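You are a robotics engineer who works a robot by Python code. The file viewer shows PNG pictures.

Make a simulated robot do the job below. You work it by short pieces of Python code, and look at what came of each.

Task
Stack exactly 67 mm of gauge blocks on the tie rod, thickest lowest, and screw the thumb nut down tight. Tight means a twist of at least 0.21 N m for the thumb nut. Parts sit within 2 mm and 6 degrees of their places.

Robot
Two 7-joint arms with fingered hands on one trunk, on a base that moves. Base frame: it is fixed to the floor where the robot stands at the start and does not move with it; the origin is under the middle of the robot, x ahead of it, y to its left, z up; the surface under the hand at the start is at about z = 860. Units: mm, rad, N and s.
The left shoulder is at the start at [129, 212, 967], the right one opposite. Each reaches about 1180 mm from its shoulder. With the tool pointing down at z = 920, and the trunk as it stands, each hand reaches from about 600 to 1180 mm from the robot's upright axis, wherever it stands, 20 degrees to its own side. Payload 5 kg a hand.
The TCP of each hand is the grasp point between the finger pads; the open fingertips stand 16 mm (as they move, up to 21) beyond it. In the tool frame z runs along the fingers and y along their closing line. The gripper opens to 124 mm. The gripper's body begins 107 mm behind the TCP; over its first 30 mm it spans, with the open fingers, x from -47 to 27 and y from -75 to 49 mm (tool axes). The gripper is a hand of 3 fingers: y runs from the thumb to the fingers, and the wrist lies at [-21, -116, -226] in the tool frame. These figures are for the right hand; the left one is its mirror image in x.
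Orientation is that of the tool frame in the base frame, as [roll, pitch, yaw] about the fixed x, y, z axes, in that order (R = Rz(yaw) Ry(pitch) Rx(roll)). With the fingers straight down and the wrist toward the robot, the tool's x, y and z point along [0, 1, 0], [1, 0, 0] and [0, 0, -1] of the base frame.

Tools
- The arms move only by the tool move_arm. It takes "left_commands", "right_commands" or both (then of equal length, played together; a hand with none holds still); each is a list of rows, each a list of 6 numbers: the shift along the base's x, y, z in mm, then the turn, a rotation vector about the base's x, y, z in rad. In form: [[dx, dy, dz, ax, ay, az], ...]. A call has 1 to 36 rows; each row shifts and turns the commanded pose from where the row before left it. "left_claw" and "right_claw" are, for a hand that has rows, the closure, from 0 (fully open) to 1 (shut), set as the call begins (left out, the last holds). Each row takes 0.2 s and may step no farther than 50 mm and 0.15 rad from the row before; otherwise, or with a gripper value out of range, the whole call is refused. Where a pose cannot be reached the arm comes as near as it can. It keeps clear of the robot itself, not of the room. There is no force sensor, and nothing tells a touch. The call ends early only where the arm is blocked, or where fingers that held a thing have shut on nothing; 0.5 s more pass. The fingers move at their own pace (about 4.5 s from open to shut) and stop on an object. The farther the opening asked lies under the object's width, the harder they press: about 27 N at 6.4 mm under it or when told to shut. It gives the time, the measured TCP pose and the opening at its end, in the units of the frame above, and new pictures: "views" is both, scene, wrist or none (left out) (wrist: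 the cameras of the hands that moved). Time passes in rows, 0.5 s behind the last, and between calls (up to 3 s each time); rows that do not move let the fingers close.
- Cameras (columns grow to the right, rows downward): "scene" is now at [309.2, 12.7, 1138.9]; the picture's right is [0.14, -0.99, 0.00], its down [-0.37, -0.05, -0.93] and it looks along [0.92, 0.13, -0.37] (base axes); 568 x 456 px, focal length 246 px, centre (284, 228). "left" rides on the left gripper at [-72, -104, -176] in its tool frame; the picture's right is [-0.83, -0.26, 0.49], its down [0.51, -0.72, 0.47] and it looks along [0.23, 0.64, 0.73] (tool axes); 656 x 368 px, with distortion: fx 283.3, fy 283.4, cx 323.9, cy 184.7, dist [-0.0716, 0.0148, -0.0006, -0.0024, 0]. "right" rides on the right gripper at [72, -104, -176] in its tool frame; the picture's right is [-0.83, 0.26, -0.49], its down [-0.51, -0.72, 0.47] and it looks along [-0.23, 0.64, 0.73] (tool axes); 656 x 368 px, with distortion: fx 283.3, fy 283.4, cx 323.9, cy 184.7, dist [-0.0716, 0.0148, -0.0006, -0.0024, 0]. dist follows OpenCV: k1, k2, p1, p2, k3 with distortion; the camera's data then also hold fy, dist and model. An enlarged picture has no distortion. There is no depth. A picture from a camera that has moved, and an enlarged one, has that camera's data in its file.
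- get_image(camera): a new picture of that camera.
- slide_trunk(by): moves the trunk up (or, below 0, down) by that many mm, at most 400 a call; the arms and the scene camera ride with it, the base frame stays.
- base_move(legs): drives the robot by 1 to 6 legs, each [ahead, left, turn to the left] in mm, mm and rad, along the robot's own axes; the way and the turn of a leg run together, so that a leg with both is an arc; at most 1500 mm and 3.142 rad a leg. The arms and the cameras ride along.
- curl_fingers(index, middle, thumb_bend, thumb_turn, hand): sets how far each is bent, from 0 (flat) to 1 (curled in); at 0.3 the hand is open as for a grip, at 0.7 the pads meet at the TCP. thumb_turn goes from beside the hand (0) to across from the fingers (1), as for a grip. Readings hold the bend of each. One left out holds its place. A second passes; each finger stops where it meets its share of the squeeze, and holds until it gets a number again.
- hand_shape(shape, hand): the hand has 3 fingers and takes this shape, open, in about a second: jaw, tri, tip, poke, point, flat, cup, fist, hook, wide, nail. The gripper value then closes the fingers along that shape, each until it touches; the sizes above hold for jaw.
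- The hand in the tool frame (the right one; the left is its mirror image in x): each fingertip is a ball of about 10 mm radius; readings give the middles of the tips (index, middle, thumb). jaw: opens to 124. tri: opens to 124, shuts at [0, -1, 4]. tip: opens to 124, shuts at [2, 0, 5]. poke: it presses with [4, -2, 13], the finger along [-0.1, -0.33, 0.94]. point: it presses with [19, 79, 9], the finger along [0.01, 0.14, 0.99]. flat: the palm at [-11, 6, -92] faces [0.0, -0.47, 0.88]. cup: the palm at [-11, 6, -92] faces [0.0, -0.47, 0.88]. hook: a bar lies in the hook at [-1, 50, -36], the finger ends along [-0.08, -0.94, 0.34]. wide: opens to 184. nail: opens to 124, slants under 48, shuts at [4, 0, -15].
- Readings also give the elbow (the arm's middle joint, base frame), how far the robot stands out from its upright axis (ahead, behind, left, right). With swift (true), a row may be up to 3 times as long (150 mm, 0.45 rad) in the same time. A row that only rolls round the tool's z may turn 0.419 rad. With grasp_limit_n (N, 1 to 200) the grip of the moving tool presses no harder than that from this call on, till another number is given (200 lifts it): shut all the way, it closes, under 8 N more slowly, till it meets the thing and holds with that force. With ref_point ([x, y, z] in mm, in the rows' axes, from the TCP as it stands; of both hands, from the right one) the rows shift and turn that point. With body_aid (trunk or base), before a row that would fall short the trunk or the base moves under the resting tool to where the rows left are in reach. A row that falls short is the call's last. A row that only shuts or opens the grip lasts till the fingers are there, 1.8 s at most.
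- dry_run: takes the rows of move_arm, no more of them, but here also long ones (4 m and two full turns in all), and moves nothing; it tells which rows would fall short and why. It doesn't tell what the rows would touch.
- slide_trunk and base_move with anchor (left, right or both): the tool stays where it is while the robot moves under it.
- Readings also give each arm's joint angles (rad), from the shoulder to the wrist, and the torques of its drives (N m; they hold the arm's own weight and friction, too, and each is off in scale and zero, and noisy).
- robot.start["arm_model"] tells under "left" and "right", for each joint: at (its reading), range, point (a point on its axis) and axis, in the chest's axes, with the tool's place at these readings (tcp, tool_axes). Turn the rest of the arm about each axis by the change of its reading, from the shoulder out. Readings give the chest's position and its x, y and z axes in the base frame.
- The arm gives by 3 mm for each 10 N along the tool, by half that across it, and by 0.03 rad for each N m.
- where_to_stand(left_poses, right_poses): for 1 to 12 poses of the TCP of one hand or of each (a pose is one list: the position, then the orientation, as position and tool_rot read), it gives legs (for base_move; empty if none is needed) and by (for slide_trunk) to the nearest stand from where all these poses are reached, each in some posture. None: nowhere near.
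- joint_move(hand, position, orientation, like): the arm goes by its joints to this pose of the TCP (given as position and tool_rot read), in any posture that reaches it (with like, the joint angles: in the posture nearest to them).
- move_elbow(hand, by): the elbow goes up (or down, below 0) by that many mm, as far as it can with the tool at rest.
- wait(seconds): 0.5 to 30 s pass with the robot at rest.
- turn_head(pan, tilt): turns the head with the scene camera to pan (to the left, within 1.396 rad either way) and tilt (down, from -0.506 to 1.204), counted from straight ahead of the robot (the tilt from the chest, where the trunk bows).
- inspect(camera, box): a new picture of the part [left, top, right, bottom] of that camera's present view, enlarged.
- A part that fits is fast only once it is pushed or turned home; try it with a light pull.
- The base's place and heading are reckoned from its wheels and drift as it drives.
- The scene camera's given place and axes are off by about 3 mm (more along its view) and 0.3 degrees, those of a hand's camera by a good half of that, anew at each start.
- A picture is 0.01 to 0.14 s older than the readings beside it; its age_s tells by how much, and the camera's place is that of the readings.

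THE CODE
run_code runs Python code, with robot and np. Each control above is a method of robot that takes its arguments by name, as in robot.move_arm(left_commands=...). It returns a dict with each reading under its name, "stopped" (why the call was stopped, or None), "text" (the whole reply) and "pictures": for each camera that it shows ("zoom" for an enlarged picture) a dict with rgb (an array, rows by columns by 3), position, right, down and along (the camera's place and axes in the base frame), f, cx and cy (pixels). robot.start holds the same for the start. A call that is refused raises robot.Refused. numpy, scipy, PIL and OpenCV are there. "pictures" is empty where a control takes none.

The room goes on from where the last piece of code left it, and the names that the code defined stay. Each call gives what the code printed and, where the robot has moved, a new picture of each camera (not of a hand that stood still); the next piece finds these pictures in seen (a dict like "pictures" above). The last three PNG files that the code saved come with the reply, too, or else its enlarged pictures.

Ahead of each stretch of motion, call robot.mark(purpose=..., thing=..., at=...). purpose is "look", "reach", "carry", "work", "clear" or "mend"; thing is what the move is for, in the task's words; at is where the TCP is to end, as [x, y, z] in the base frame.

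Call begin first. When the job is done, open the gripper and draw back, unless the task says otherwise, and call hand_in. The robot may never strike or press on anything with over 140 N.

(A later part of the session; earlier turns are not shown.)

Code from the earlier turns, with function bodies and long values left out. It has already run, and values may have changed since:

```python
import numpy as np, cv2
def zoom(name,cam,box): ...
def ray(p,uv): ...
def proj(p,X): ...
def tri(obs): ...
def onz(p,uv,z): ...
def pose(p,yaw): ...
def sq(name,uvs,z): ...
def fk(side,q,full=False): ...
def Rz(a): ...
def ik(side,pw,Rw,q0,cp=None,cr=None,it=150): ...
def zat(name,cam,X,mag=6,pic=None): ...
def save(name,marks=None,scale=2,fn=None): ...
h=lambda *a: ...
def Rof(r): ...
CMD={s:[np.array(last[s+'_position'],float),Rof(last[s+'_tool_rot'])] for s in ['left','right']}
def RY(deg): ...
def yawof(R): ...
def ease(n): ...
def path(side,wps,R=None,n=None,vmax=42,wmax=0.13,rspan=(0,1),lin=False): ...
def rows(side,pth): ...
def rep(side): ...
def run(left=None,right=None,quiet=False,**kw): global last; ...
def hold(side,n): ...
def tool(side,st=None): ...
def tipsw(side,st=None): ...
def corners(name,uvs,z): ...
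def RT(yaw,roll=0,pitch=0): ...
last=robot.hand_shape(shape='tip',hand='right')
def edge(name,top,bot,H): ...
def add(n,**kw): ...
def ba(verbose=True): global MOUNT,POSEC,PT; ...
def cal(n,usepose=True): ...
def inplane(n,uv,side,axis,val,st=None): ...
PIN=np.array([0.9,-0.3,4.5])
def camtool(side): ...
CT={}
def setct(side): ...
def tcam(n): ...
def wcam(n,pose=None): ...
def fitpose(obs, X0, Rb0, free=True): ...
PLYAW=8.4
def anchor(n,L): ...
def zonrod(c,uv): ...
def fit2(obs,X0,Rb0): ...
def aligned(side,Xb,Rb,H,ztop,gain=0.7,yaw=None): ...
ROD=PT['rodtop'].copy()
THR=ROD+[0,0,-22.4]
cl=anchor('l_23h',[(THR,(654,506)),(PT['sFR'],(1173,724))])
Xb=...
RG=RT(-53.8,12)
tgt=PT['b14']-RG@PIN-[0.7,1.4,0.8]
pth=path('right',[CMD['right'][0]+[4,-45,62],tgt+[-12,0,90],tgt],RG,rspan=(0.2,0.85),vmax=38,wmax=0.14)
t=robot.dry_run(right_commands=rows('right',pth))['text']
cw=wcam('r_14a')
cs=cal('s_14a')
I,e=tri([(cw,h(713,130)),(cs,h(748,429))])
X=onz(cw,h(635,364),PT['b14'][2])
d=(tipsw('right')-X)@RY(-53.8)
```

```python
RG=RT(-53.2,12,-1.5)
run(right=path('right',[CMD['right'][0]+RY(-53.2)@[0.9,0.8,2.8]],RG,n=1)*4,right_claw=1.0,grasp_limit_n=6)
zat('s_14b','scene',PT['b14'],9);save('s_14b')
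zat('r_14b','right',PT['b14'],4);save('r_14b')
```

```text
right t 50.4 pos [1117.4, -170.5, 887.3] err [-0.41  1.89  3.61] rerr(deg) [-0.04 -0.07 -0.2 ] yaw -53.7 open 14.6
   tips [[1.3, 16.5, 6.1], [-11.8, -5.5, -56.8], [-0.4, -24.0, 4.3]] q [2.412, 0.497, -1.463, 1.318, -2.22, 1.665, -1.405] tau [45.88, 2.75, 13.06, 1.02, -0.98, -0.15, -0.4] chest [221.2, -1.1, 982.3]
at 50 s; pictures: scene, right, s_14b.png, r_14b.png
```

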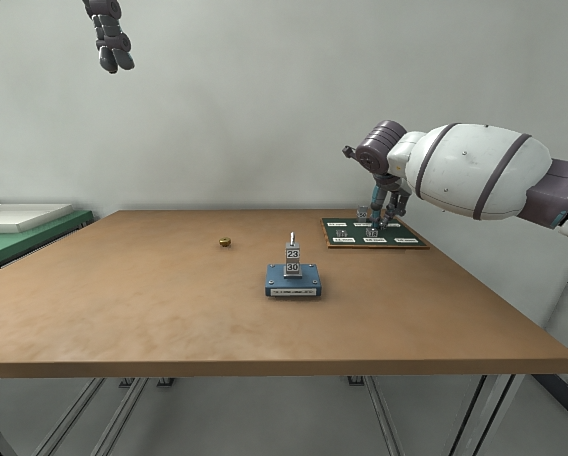

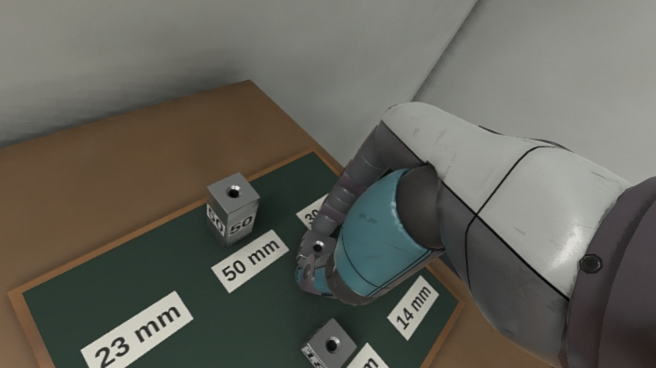

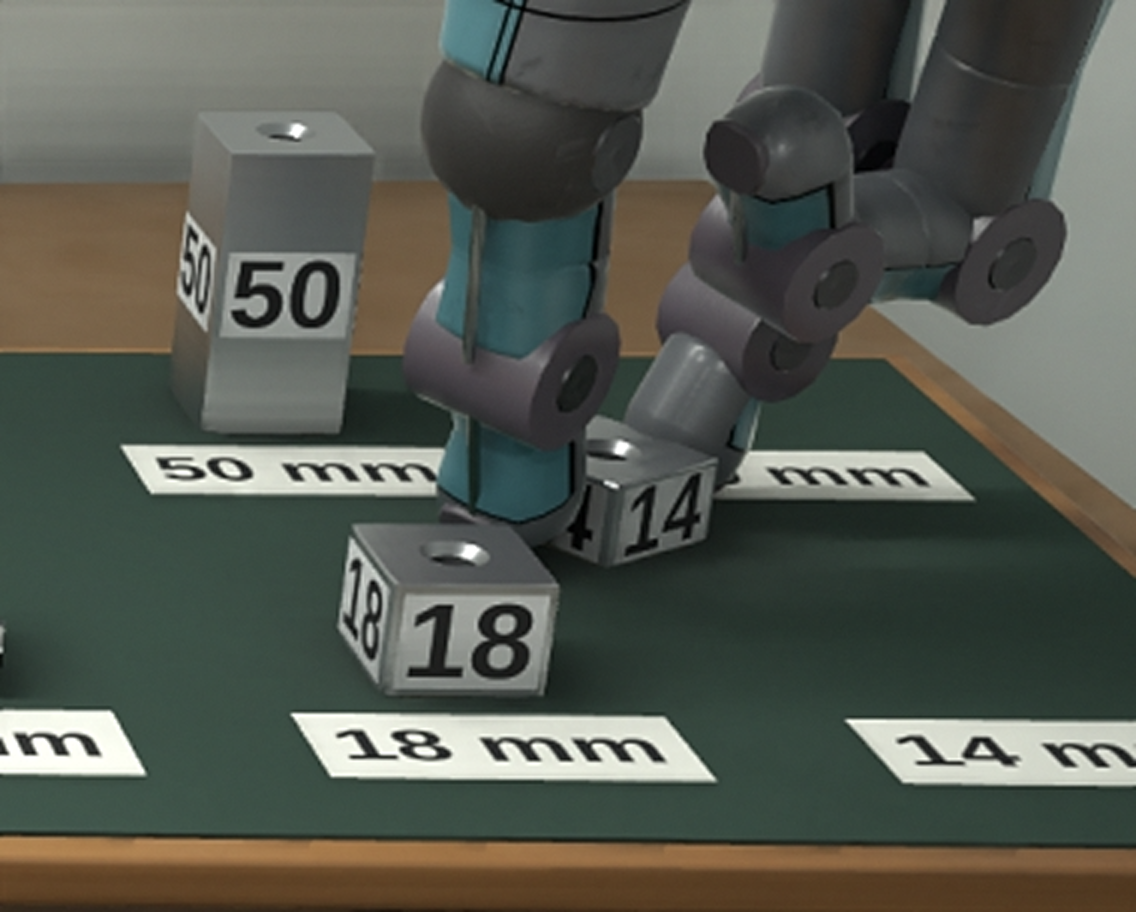

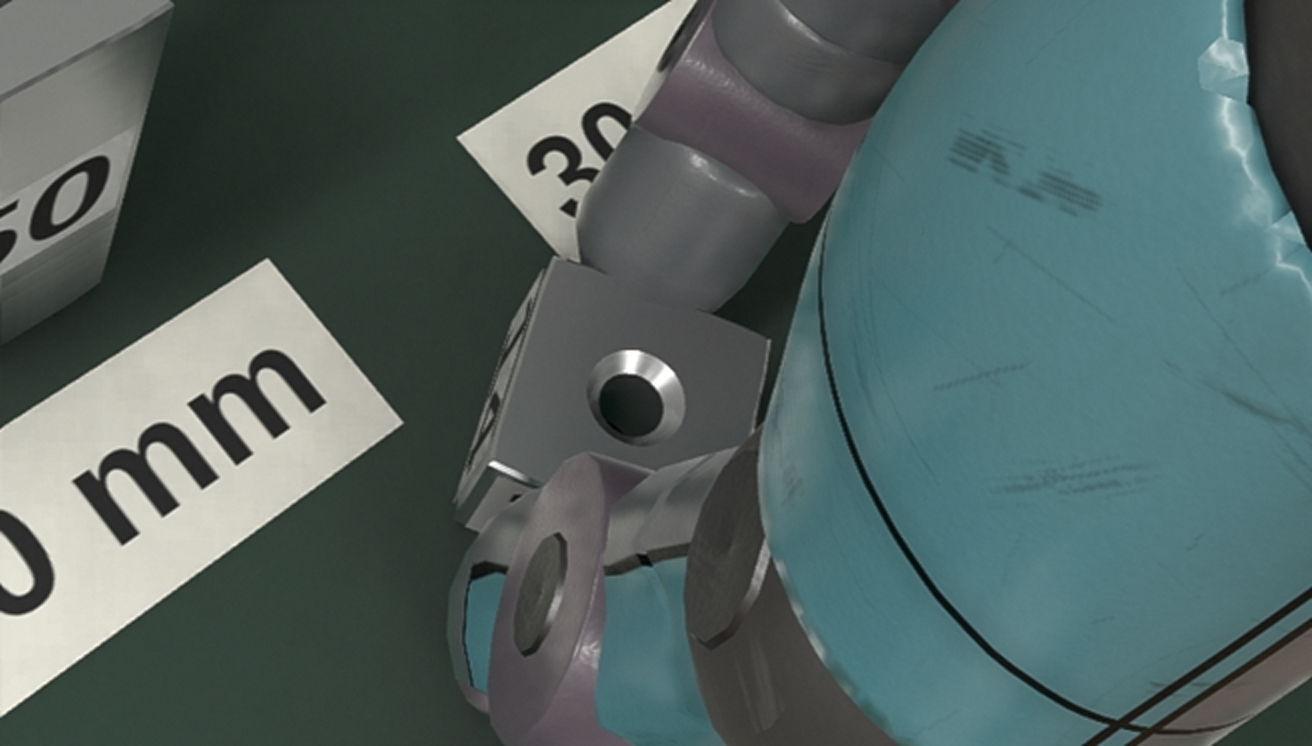

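```python
robot.mark(purpose='carry',thing='14 mm gauge block',at=[819,55,958])
p,R=CMD['right']
run(right=[(p+[0,0,z],R) for z in (0.8,1.6,2.2,2.8,3.6,5.5,9,14)])
zat('s_14c','scene',PT['b14']+[0,0,10],9);save('s_14c')
zat('r_14c','right',PT['b14']+[0,0,11],4);save('r_14c')
```

```text
right t 52.5 pos [1118.5, -170.7, 897.8] err [0.69 1.69 0.11] rerr(deg) [-0.12 -0.06 -0.22] yaw -53.7 open 13.2
   tips [[1.3, 16.5, 6.1], [-11.9, -3.5, -64.3], [0.2, -22.8, 3.9]] q [2.426, 0.494, -1.459, 1.309, -2.215, 1.674, -1.415] tau [50.99, 0.48, 16.81, -0.02, -1.5, -0.63, -0.19] chest [221.7, -1.3, 982.2]
at 52 s; pictures: scene, right, s_14c.png, r_14c.png
```

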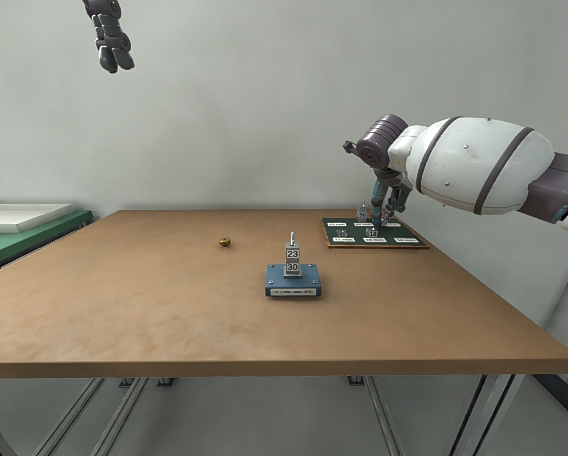

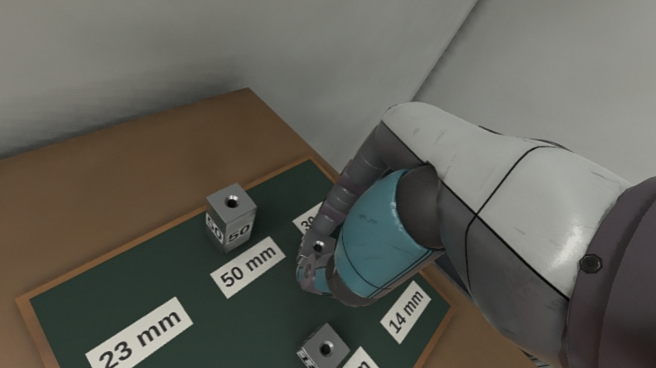

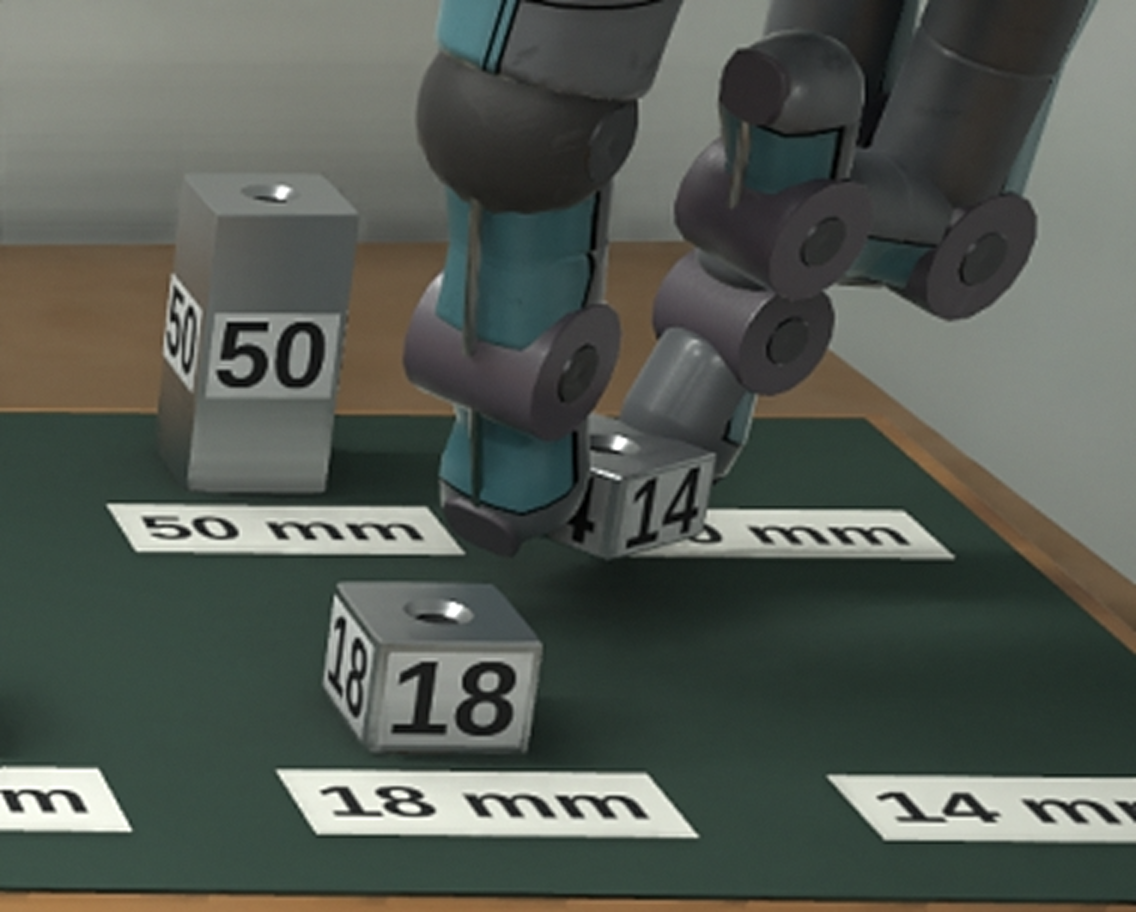

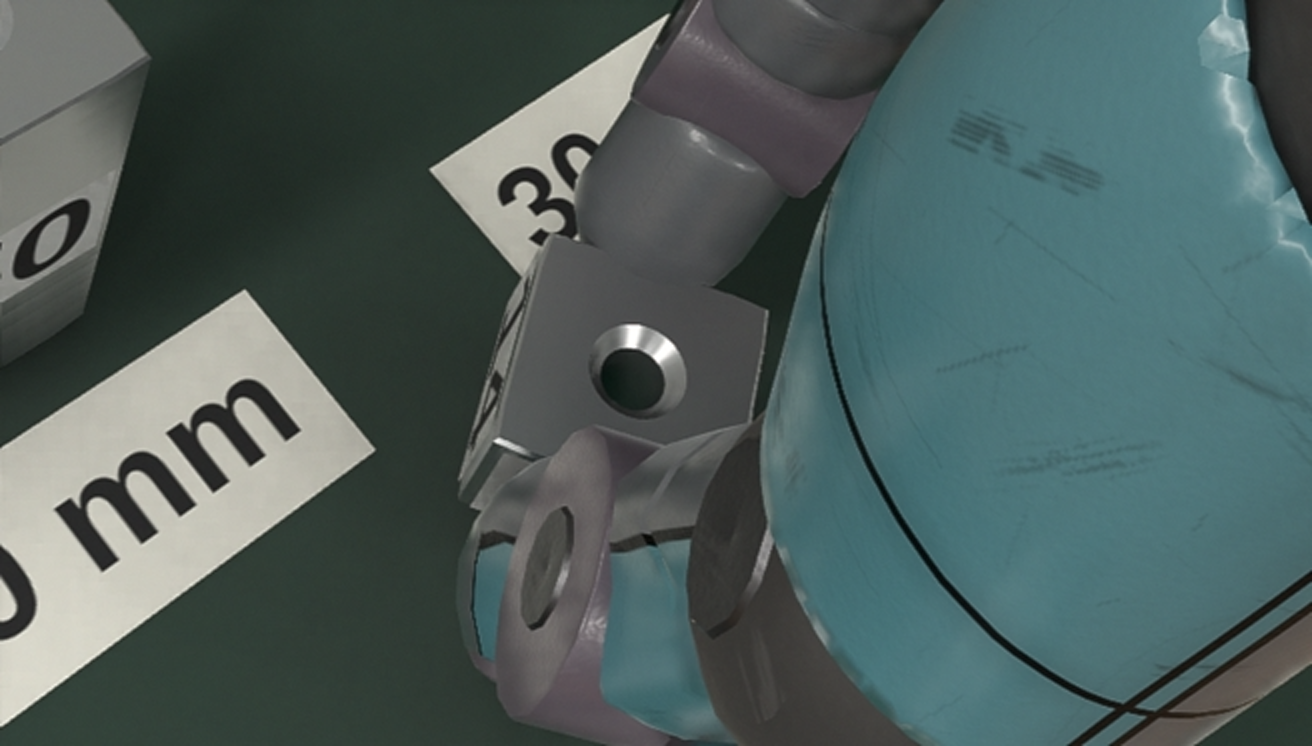

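```python
w=11.7
Xb,Rb=fitpose([(wcam('r_14c'),[((w,-w,0),(493,438)),((w,w,0),(554,232)),((-w,w,0),(769,309)),((0,0,0),(638,370.5))]),
 (cal('s_14c'),[((0,0,0),(610,444)),((-w,w,0),(714,452)),((-w,-w,0),(615,477)),((-w,-w,14),(609,559)),((-w,w,14),(705,534))])],PT['b14']+[0,0,11],RY(-53))
p,R=tool('right');INH=(R.T@(Xb-p),R.T@Rb);print(INH[0],(tipsw('right')-Xb)@Rb)
Rt=RY(PLYAW)@INH[1].T;tgt=ROD+[0,0,14+9]-Rt@INH[0]-[0.6,1.4,0.9]
pth=path('right',[CMD['right'][0]+[-12,2,85],tgt+[55,-30,30],tgt],Rt,rspan=(0.12,0.92),vmax=32)
t=robot.dry_run(right_commands=rows('right',pth))['text'];print(len(pth),t)
if t.startswith('every'):
    run(right=pth)
    zat('s_14h','scene',ROD+[0,0,-5],6);save('s_14h')
    zat('l_14h','left',ROD+[0,0,5],8);save('l_14h')
    zat('r_14h','right',ROD+[0,0,15],4);save('r_14h')
```

```text
pos [1119.3  -168.74  892.78] rot(deg) [-0.84  2.03  1.91] shifts [ 0.3  -0.63  0.72] rms 1.38
[ 0.73 -1.25  5.25] [[ -0.08  17.77   0.04]
 [-28.97  -5.97 -64.25]
 [  0.17 -21.6   -0.4 ]]
21 every row is in reach
right fingertips at the last pose, as now bent (base frame): [[837.0, 59.0, 992.0], [817.0, 26.0, 1056.0], [797.0, 53.0, 992.0]]
right t 57.2 pos [821.3, 53.4, 995.7] err [ 1.74  0.71 -0.18] rerr(deg) [-0.01 -0.06  0.02] yaw 5.7 open 14.2
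   tips [[3.3, 16.5, 5.8], [-11.9, -3.5, -64.3], [0.2, -22.8, 3.9]] q [2.494, 0.578, -1.23, 2.011, -1.864, 1.536, -1.74] tau [39.93, 0.36, 16.3, -3.78, -0.96, -1.17, -0.2] chest [223.3, 0.4, 978.3]
at 57 s; pictures: scene, right, s_14h.png, l_14h.png, r_14h.png
```

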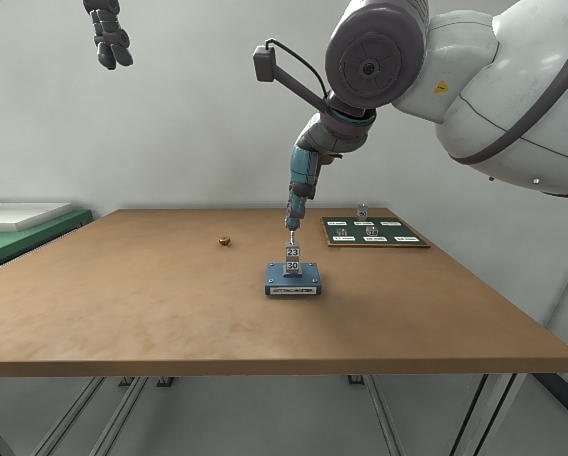

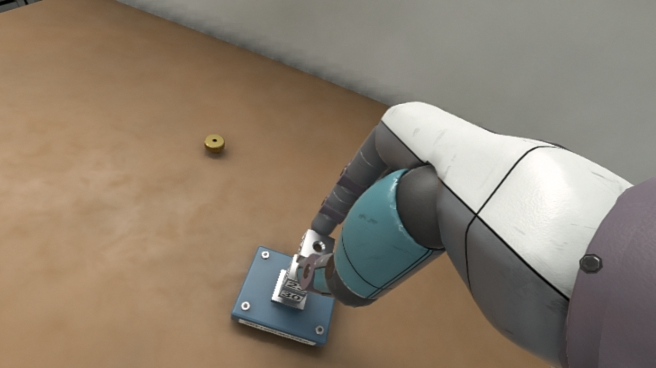

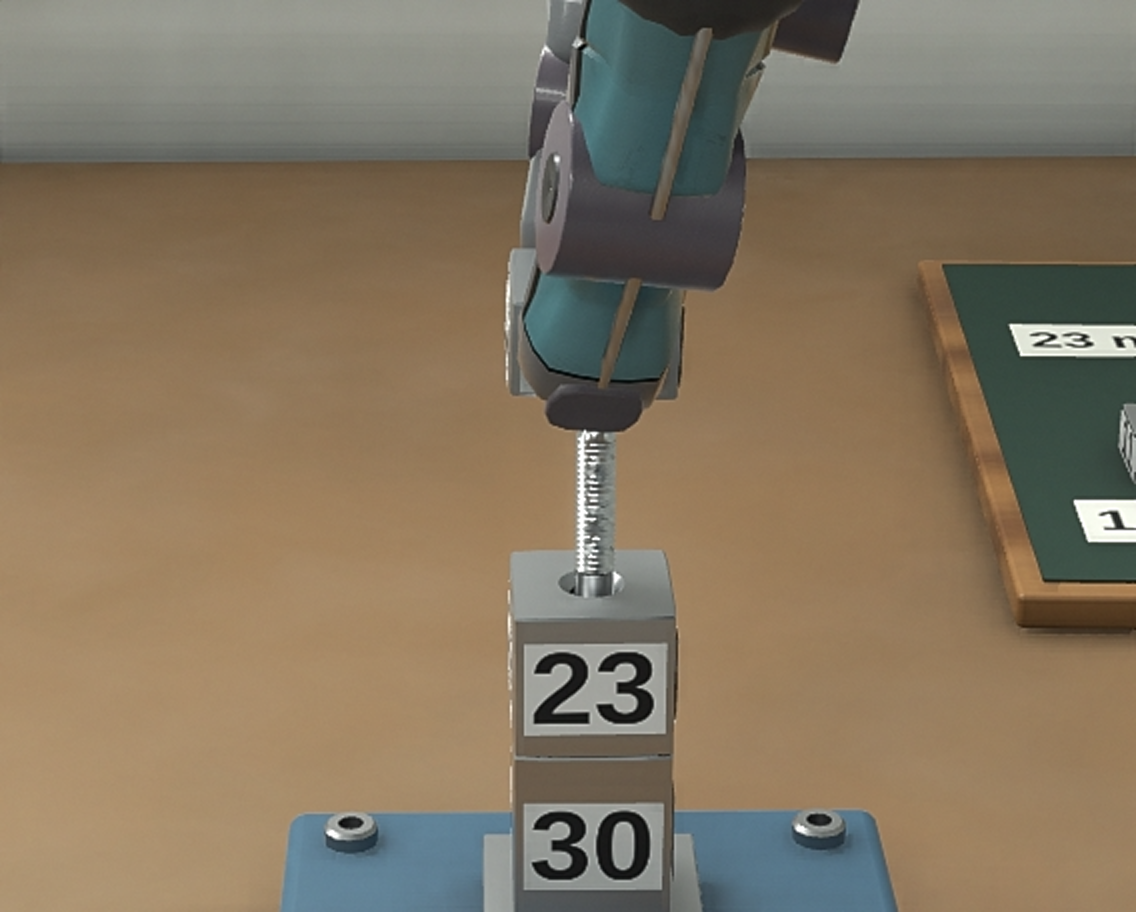

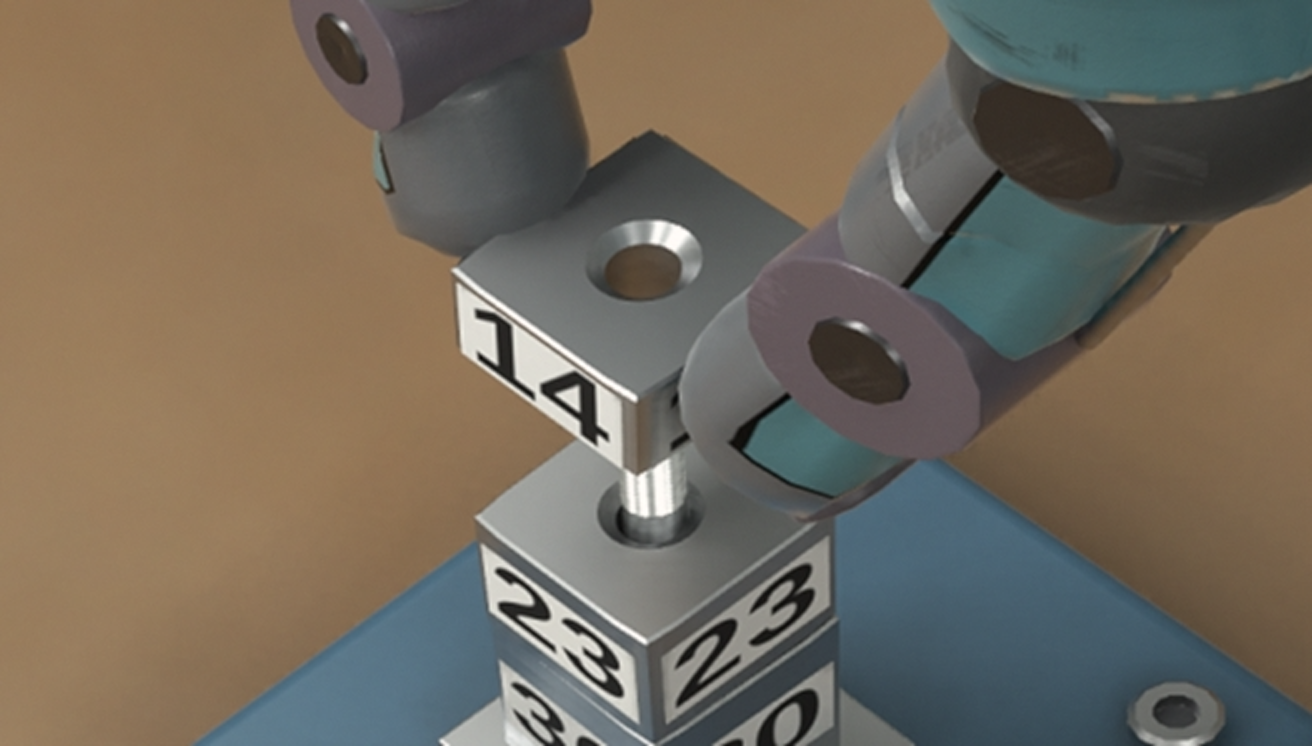

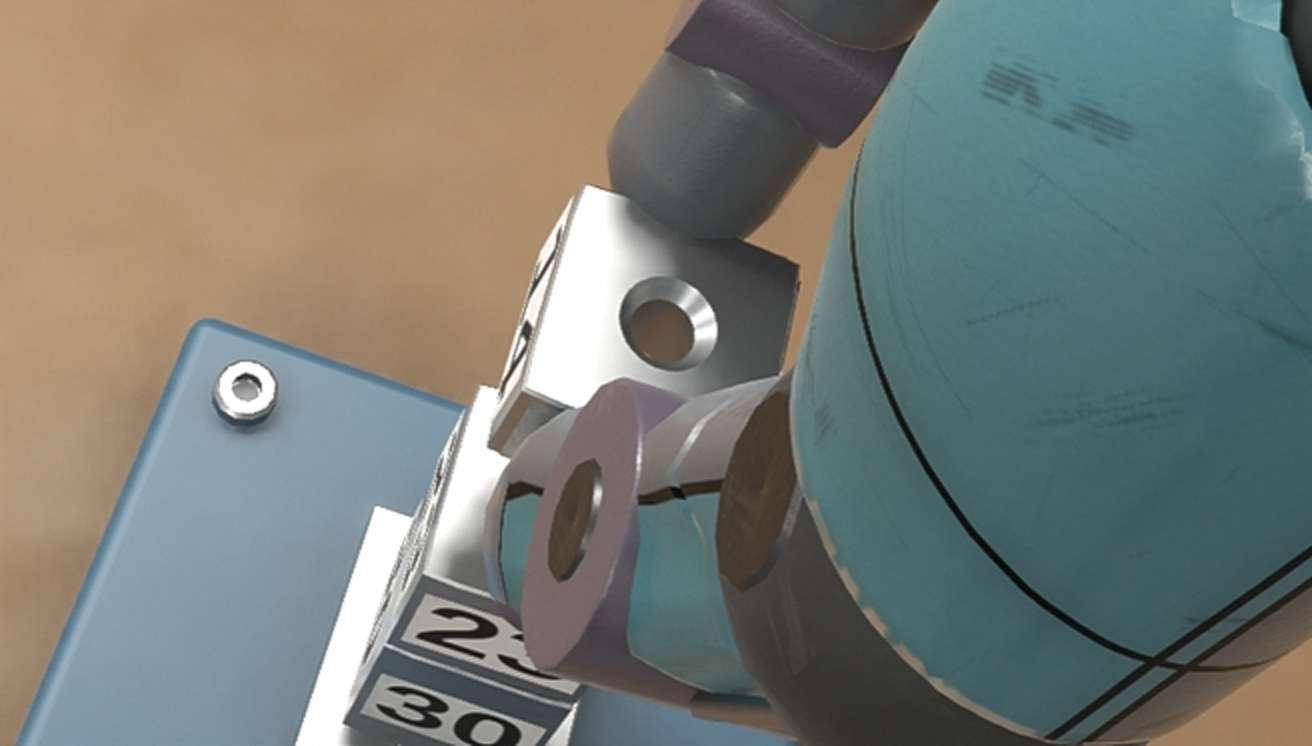

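```python
cs=anchor('s_14h',[(THR,(595.5,568)),(PT['sBL'],(351,822)),(PT['sBR'],(819,820))]);cl=anchor('l_14h',[(THR,(654.5,492)),(PT['sFR'],(1175,711))])
w=11.8
print('23:');fit2([(cs,[((w,-w,0),(513,619)),((-w,-w,0),(677,617)),((w,w,0),(511,551)),((-w,w,0),(665,549)),((w,-w,23),(514,756)),((-w,-w,23),(674,755))]),(cl,[((w,w,0),(475,518)),((w,-w,0),(647,644)),((0,0,0),(651,515))])],ROD+[0,0,-25],RY(PLYAW))
Xb,Rb=fit2([(cs,[((w,-w,14),(510,394)),((-w,-w,14),(678,399)),((w,-w,0),(511,304)),((w,w,0),(511,249))]),
(cl,[((0,0,0),(644,260)),((w,w,0),(451,271)),((w,-w,0),(636,403)),((-w,w,0),(651,128)),((w,w,14),(459,350)),((w,-w,14),(637,476))])],ROD+[0,0,23],RY(PLYAW))
b=Xb+Rb@[0,0,14]-ROD;print('bottom',b)
if np.abs(b[:2]).max()<1.8:
    pa,Ra=aligned('right',Xb,Rb,14,ROD[2]+14-8,gain=0.8)
    run(right=path('right',[pa+[0,0,12],pa],Ra,n=6,rspan=(0,0.4)))
    zat('s_14i','scene',ROD+[0,0,-15],6);save('s_14i',scale=1)
    zat('l_14i','left',ROD+[0,0,5],8);save('l_14i')
```

```text
s_14h anchor shift px [ 1.31 -0.17]
l_14h anchor shift px [  3.93 -11.95]
23:
top-rod [ -0.46   0.67 -25.16] rot(deg) [-0.28  0.42  0.59] rms 1.22
top-rod [-1.48  0.48 24.05] rot(deg) [ 1.3   0.82 -0.08] rms 1.38
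bottom [-1.68  0.79 10.06]
right t 58.8 pos [821.8, 54.2, 978.3] err [0.76 1.99 0.38] rerr(deg) [ 0.18 -0.06 -0.18] yaw 5.6 open 15.1
   tips [[3.3, 16.5, 5.8], [-12.5, -4.1, -67.2], [0.2, -22.8, 3.9]] q [2.475, 0.581, -1.25, 2.03, -1.899, 1.529, -1.735] tau [40.32, 1.72, 15.34, -2.86, -1.05, -1.17, -0.16] chest [223.2, 0.4, 978.3]
at 59 s; pictures: scene, right, s_14i.png, l_14i.png
```

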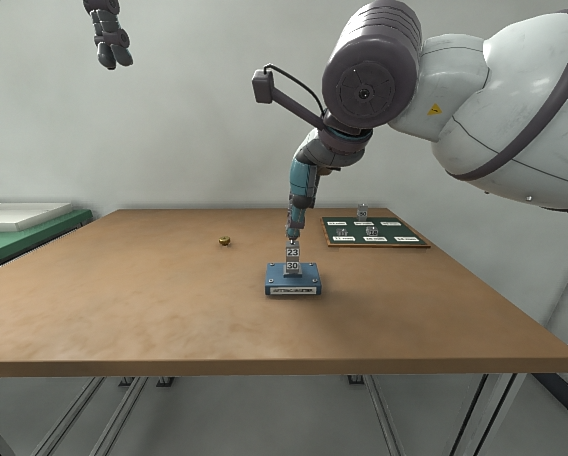

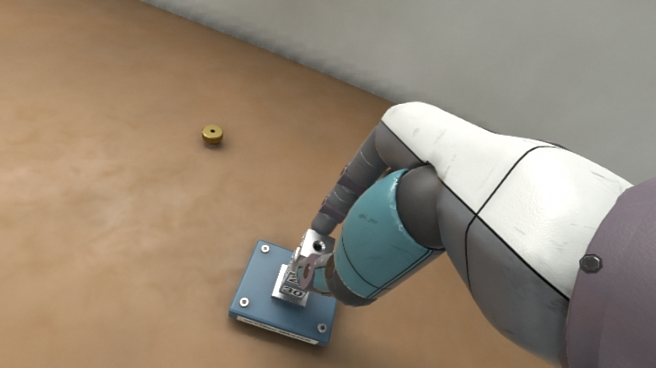

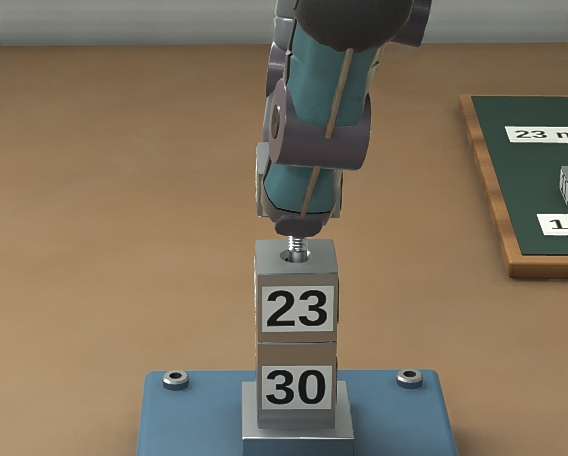

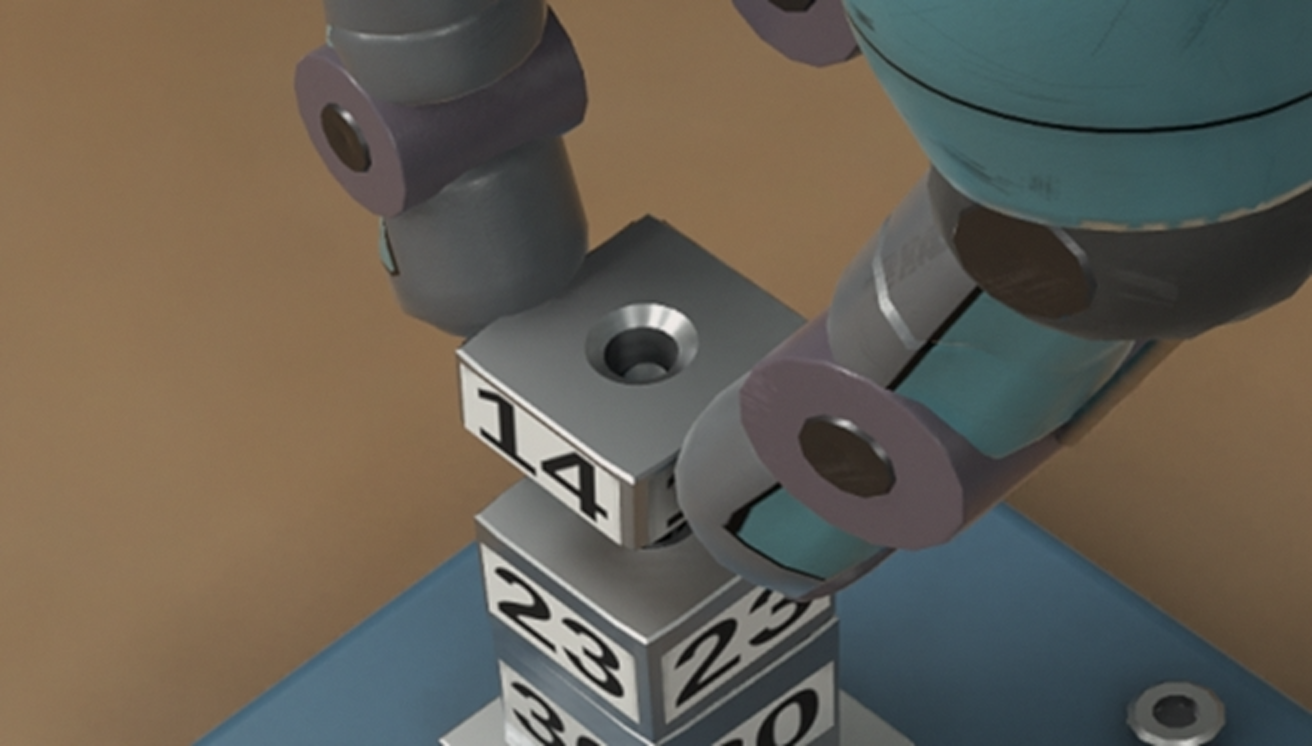

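```python
run(right=path('right',[CMD['right'][0]+[0,0,-18.0]],n=4))
zat('s_14j','scene',ROD+[0,0,-30],7);save('s_14j')
zat('l_14j','left',ROD+[0,0,-25],8);save('l_14j')
zat('s_nut2','scene',PT['nut']+[0,0,-8],12);save('s_nut2')
CP=np.array(last['chest position']);CR=np.array(last['chest axes']).T
def fakecam(side,p,R):
    c=dict(robot.start['pictures'][side]);c['position']=np.array(p)+R@CT[side][0];c['right'],c['down'],c['along']=(R@CT[side][1]).T;return c
for p,y,r in [([830,-250,1000],35,25),([830,-250,1000],25,25),([800,-250,1000],20,25)]:
    q,e=ik('right',p,RT(y,r),last['right_joint angles']);_,_,pp,_=fk('right',q,True)
    print(p,y,r,round(e,3),q,CP+CR@pp[3],proj(fakecam('right',p,RT(y,r)),ROD))
pl=CMD['left'][0]
for y0,y1 in [(60,-180),(75,-195),(45,-195),(30,-150)]:
    d=ROD+[0,0,10]-pl
    rr=[[d[0],d[1],d[2],0,0,np.radians(y0)]]+[[0,0,0,0,0,np.radians(-15)]]*int((y0-y1)/15)
    print(y0,y1,robot.dry_run(left_commands=[[float(x) for x in r] for r in rr],right_commands=[[0,-300,40,0,0,0]]+[[0]*6]*(len(rr)-1))['text'])
```

```text
right t 60.3 pos [821.1, 54.3, 960.9] err [0.06 2.09 0.98] rerr(deg) [ 0.24 -0.11 -0.13] yaw 5.7 open 15.0
   tips [[3.3, 16.5, 5.8], [-12.4, -3.5, -65.2], [1.2, -23.1, 4.0]] q [2.459, 0.59, -1.274, 2.049, -1.923, 1.508, -1.719] tau [38.83, 1.26, 14.69, -2.95, -0.86, -1.13, -0.23] chest [222.2, 0.0, 979.3]
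[830, -250, 1000] 35 25 0.0 [ 2.28  1.1  -1.03  1.77 -1.17  1.38 -2.87] [ 480.49 -624.95  977.2 ] [169.47  93.08]
[830, -250, 1000] 25 25 0.0 [ 2.29  1.15 -1.04  1.84 -1.27  1.32 -2.68] [ 462.81 -634.76  980.84] [129.18 108.39]
[800, -250, 1000] 20 25 0.0 [ 2.3   1.21 -1.04  1.95 -1.31  1.3  -2.54] [ 434.17 -648.78  982.39] [131.56 107.16]
60 -180 every row is in reach
left fingertips at the last pose, as now bent (base frame): [[748.0, 65.0, 975.0], [748.0, 40.0, 974.0], [891.0, 56.0, 977.0]]
right fingertips at the last pose, as now bent (base frame): [[838.0, -240.0, 996.0], [817.0, -273.0, 1061.0], [799.0, -247.0, 996.0]]
75 -195 left hand would fall short: row 1 (row 1: joint 1, 6 at its end (1 is at the shoulder); short by 195.0 mm and 0.733 rad; another posture of the arm reaches the last pose; with body_aid the robot looks for a place from which the rows are in reach)
left fingertips at the last pose, as now bent (base frame): [[753.0, 83.0, 975.0], [746.0, 59.0, 974.0], [888.0, 37.0, 977.0]]
right fingertips at the last pose, as now bent (base frame): [[838.0, -240.0, 996.0], [817.0, -273.0, 1061.0], [799.0, -247.0, 996.0]]
45 -195 every row is in reach
left fingertips at the last pose, as now bent (base frame): [[753.0, 83.0, 975.0], [746.0, 59.0, 974.0], [888.0, 37.0, 977.0]]
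right fingertips at the last pose, as now bent (base frame): [[838.0, -240.0, 996.0], [817.0, -273.0, 1061.0], [799.0, -247.0, 996.0]]
30 -150 every row is in reach
left fingertips at the last pose, as now bent (base frame): [[753.0, 28.0, 975.0], [765.0, 7.0, 974.0], [881.0, 92.0, 977.0]]
right fingertips at the last pose, as now bent (base frame): [[838.0, -240.0, 996.0], [817.0, -273.0, 1061.0], [799.0, -247.0, 996.0]]
at 60 s; pictures: scene, right, s_14j.png, l_14j.png, s_nut2.png
```

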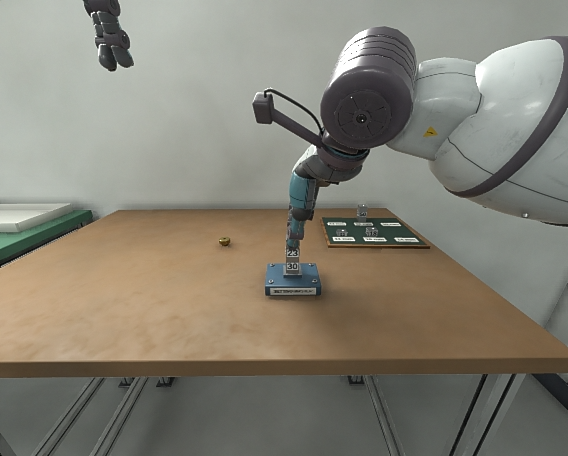

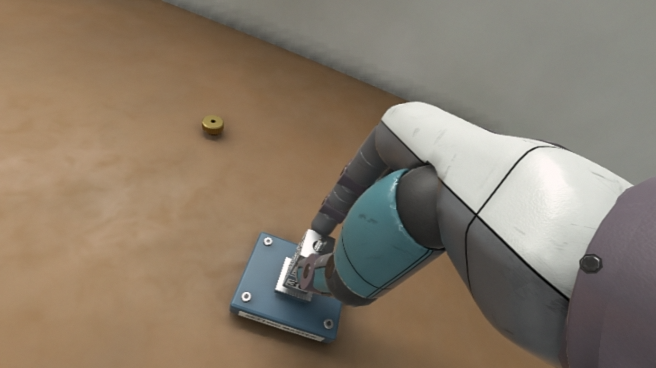

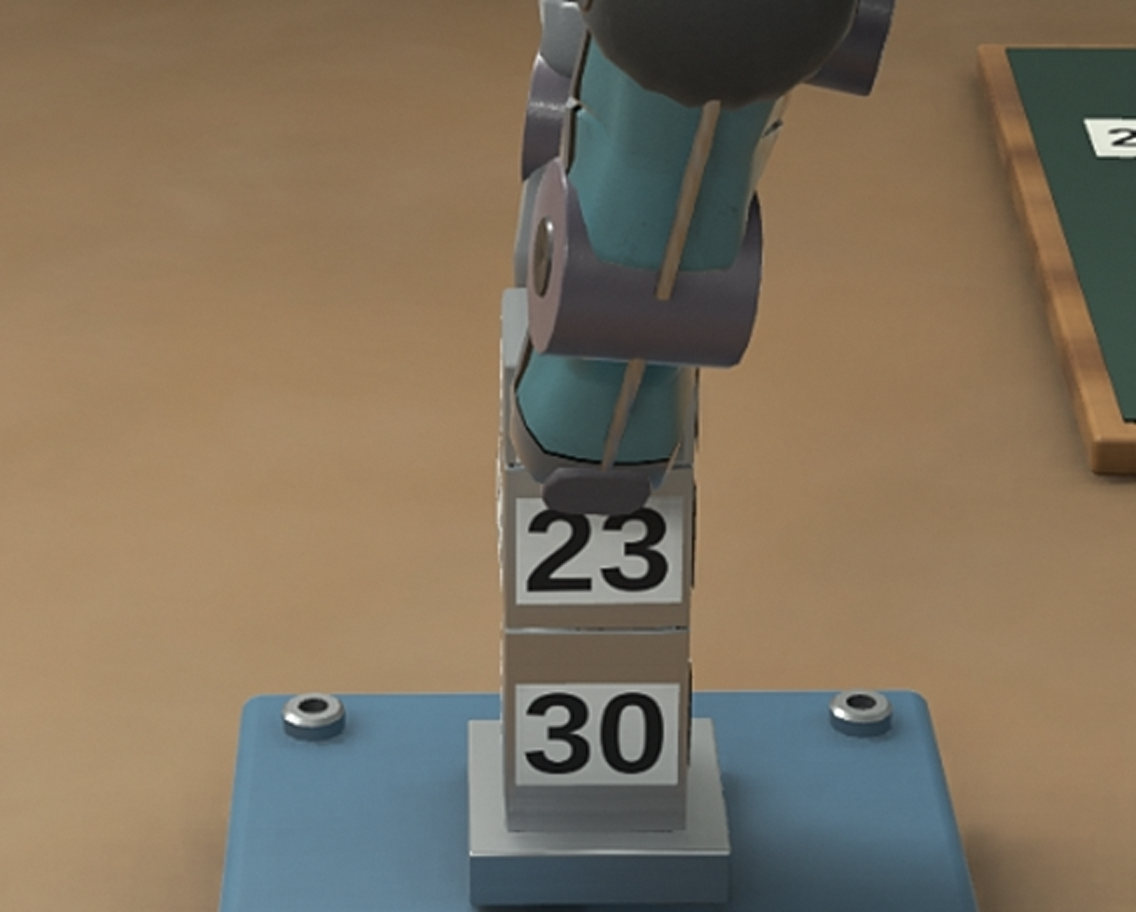

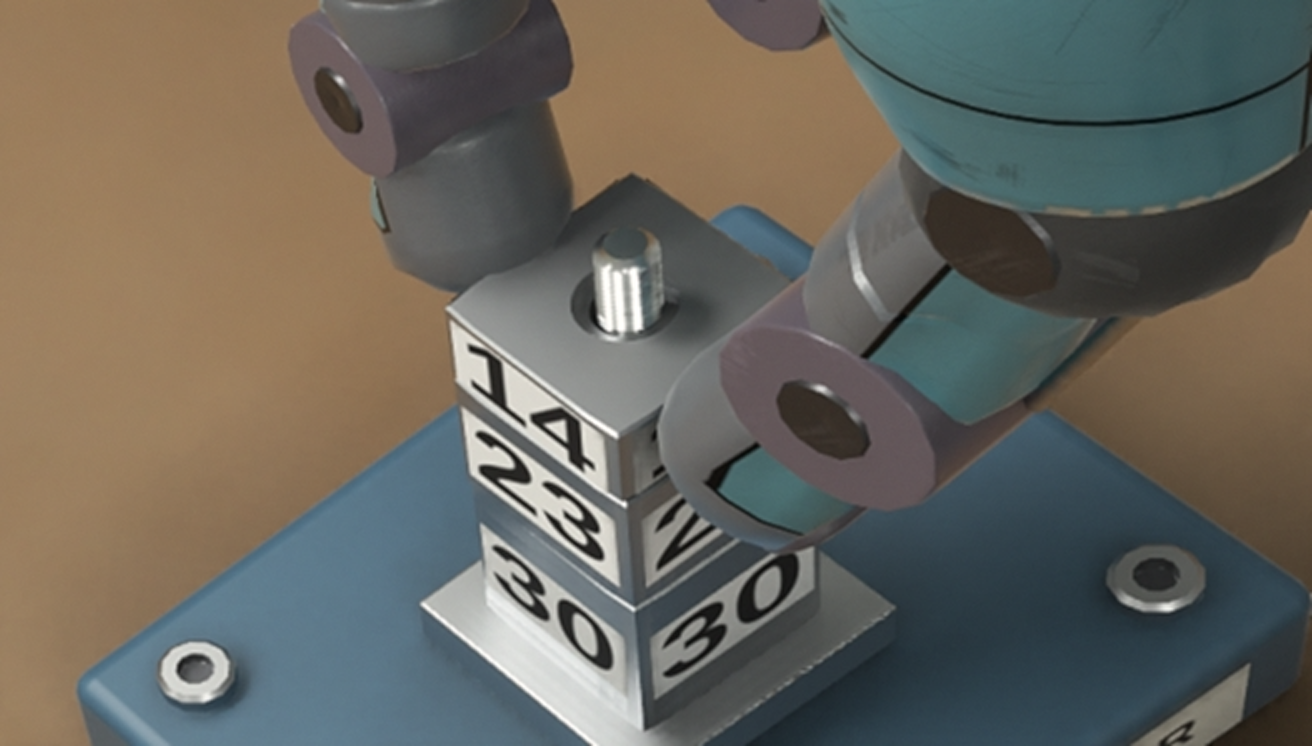

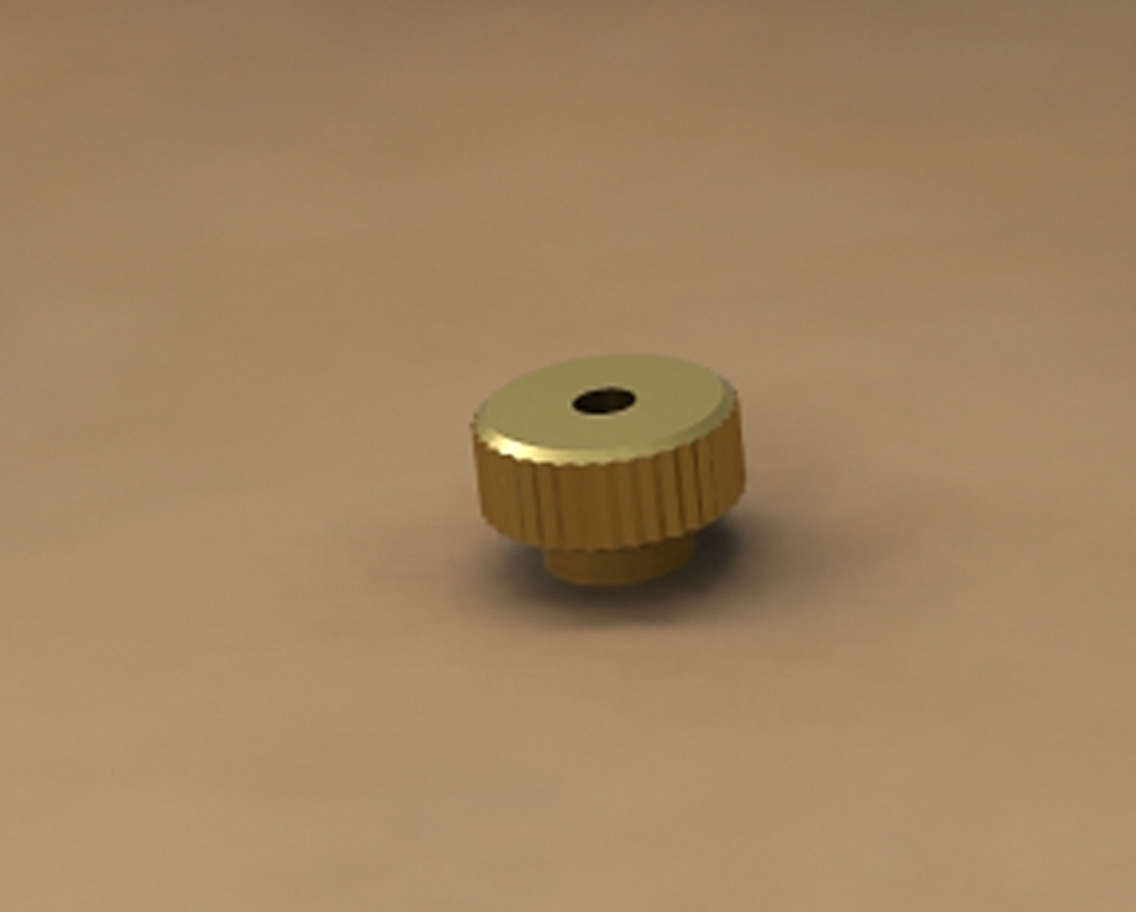

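```python
add('s_nut2',nut=(604,400.5));ba(False);setct('left');setct('right');NUT=PT['nut'].copy();print(NUT,PT['rodtop'])
c=cal('s_nut2');o,d=ray(c,h(604,400.5));u=np.r_[d[:2]/np.linalg.norm(d[:2]),0]
def depth_at(uv,r):
    o,d=ray(c,h(*uv));t=((NUT-r*u-o)@u)/(d@u);return NUT[2]-(o+t*d)[2]
print('knurl top',depth_at((610,464),14),'knurl bottom',depth_at((616,549),14),'collar bottom',depth_at((620,585),8))
robot.mark(purpose='clear',thing='14 mm gauge block',at=[830,-250,1005])
run(right=hold('right',1),right_claw=0.62)
RN=RY(20);PINL=np.array([-1.1,-0.5,4.2])
tgt=NUT+[0,0,-5.0+2]-RN@PINL
robot.mark(purpose='reach',thing='thumb nut',at=[float(x) for x in tgt])
last=robot.hand_shape(shape='tip',hand='left');rep('left')
pr=path('right',[CMD['right'][0]+[3,-40,60],[830,-250,1005]],RT(25,25),rspan=(0.2,1),n=14)
pl=path('left',[tgt+[-15,0,110],tgt+[0,0,12]],RN,rspan=(0,0.9))
t=robot.dry_run(left_commands=rows('left',pl),right_commands=rows('right',pr+[pr[-1]]*(len(pl)-len(pr))))['text'];print(len(pl),t)
if t.startswith('every'):
    run(left=pl,right=pr,left_claw=0.63)
    zat('s_na','scene',NUT,9);save('s_na')
    zat('l_na','left',NUT,4);save('l_na')
    zat('r_na','right',NUT,9);save('r_na')
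```

```text
[963.93 245.39 878.34] [818.9   55.97 968.82]
knurl top 1.1891600033623035 knurl bottom 11.081626763387703 collar bottom 18.178090216947908
right t 61.9 pos [821.4, 54.5, 960.7] err [0.36 2.29 0.78] rerr(deg) [ 0.24 -0.11 -0.13] yaw 5.7 open 48.6
   tips [[1.0, 32.8, 4.9], [-12.2, -3.8, -58.0], [-0.3, -35.1, 2.6]] q [2.459, 0.59, -1.274, 2.049, -1.923, 1.508, -1.719] tau [38.86, 0.75, 15.18, -3.02, -0.99, -1.02, -0.3] chest [222.6, 0.0, 979.2]
left t 62.8 pos [686.0, 274.9, 1221.5] err [ 0.3  0.9 -0.7] rerr(deg) [0. 0. 0.] yaw 0.0 open 116.5
   tips [[0.0, 70.8, 2.8], [12.2, -4.3, -54.9], [0.0, -71.9, 2.2]] q [2.866, 0.988, -1.047, 1.909, 1.681, -2.011, 0.934] tau [21.46, -8.98, 10.43, -7.47, -0.92, 1.07, -0.2] chest [222.6, 0.0, 979.2]
16 every row is in reach
left fingertips at the last pose, as now bent (base frame): [[1030.0, 271.0, 889.0], [955.0, 257.0, 947.0], [896.0, 222.0, 890.0]]
right fingertips at the last pose, as now bent (base frame): [[859.0, -231.0, 1001.0], [842.0, -282.0, 1052.0], [798.0, -262.0, 1003.0]]
left t 66.5 pos [963.6, 245.9, 890.2] err [-0.42 -0.7  -1.34] rerr(deg) [ 0.07 -0.01 -0.11] yaw 19.9 open 44.8
   tips [[-1.0, 31.8, 5.0], [12.5, -3.8, -56.6], [-0.1, -33.8, 3.4]] q [2.4, 0.869, -1.379, 1.799, 1.075, -1.606, 1.208] tau [34.34, -0.49, 17.78, -1.83, -1.18, 0.78, -0.15] chest [222.1, 0.1, 982.4]
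right t 66.5 pos [829.7, -247.7, 1004.9] err [-0.3  2.3 -0.1] rerr(deg) [-0.   -0.04 -0.02] yaw 25.0 open 48.8
   tips [[1.0, 32.8, 4.9], [-13.3, -3.8, -56.5], [-0.3, -35.1, 2.6]] q [2.262, 1.131, -0.998, 1.84, -1.288, 1.342, -2.667] tau [32.44, 2.99, 14.03, -0.27, 0.18, -1.86, -0.33] chest [222.1, 0.1, 982.4]
at 67 s; pictures: scene, right, left, s_na.png, l_na.png, r_na.png
```

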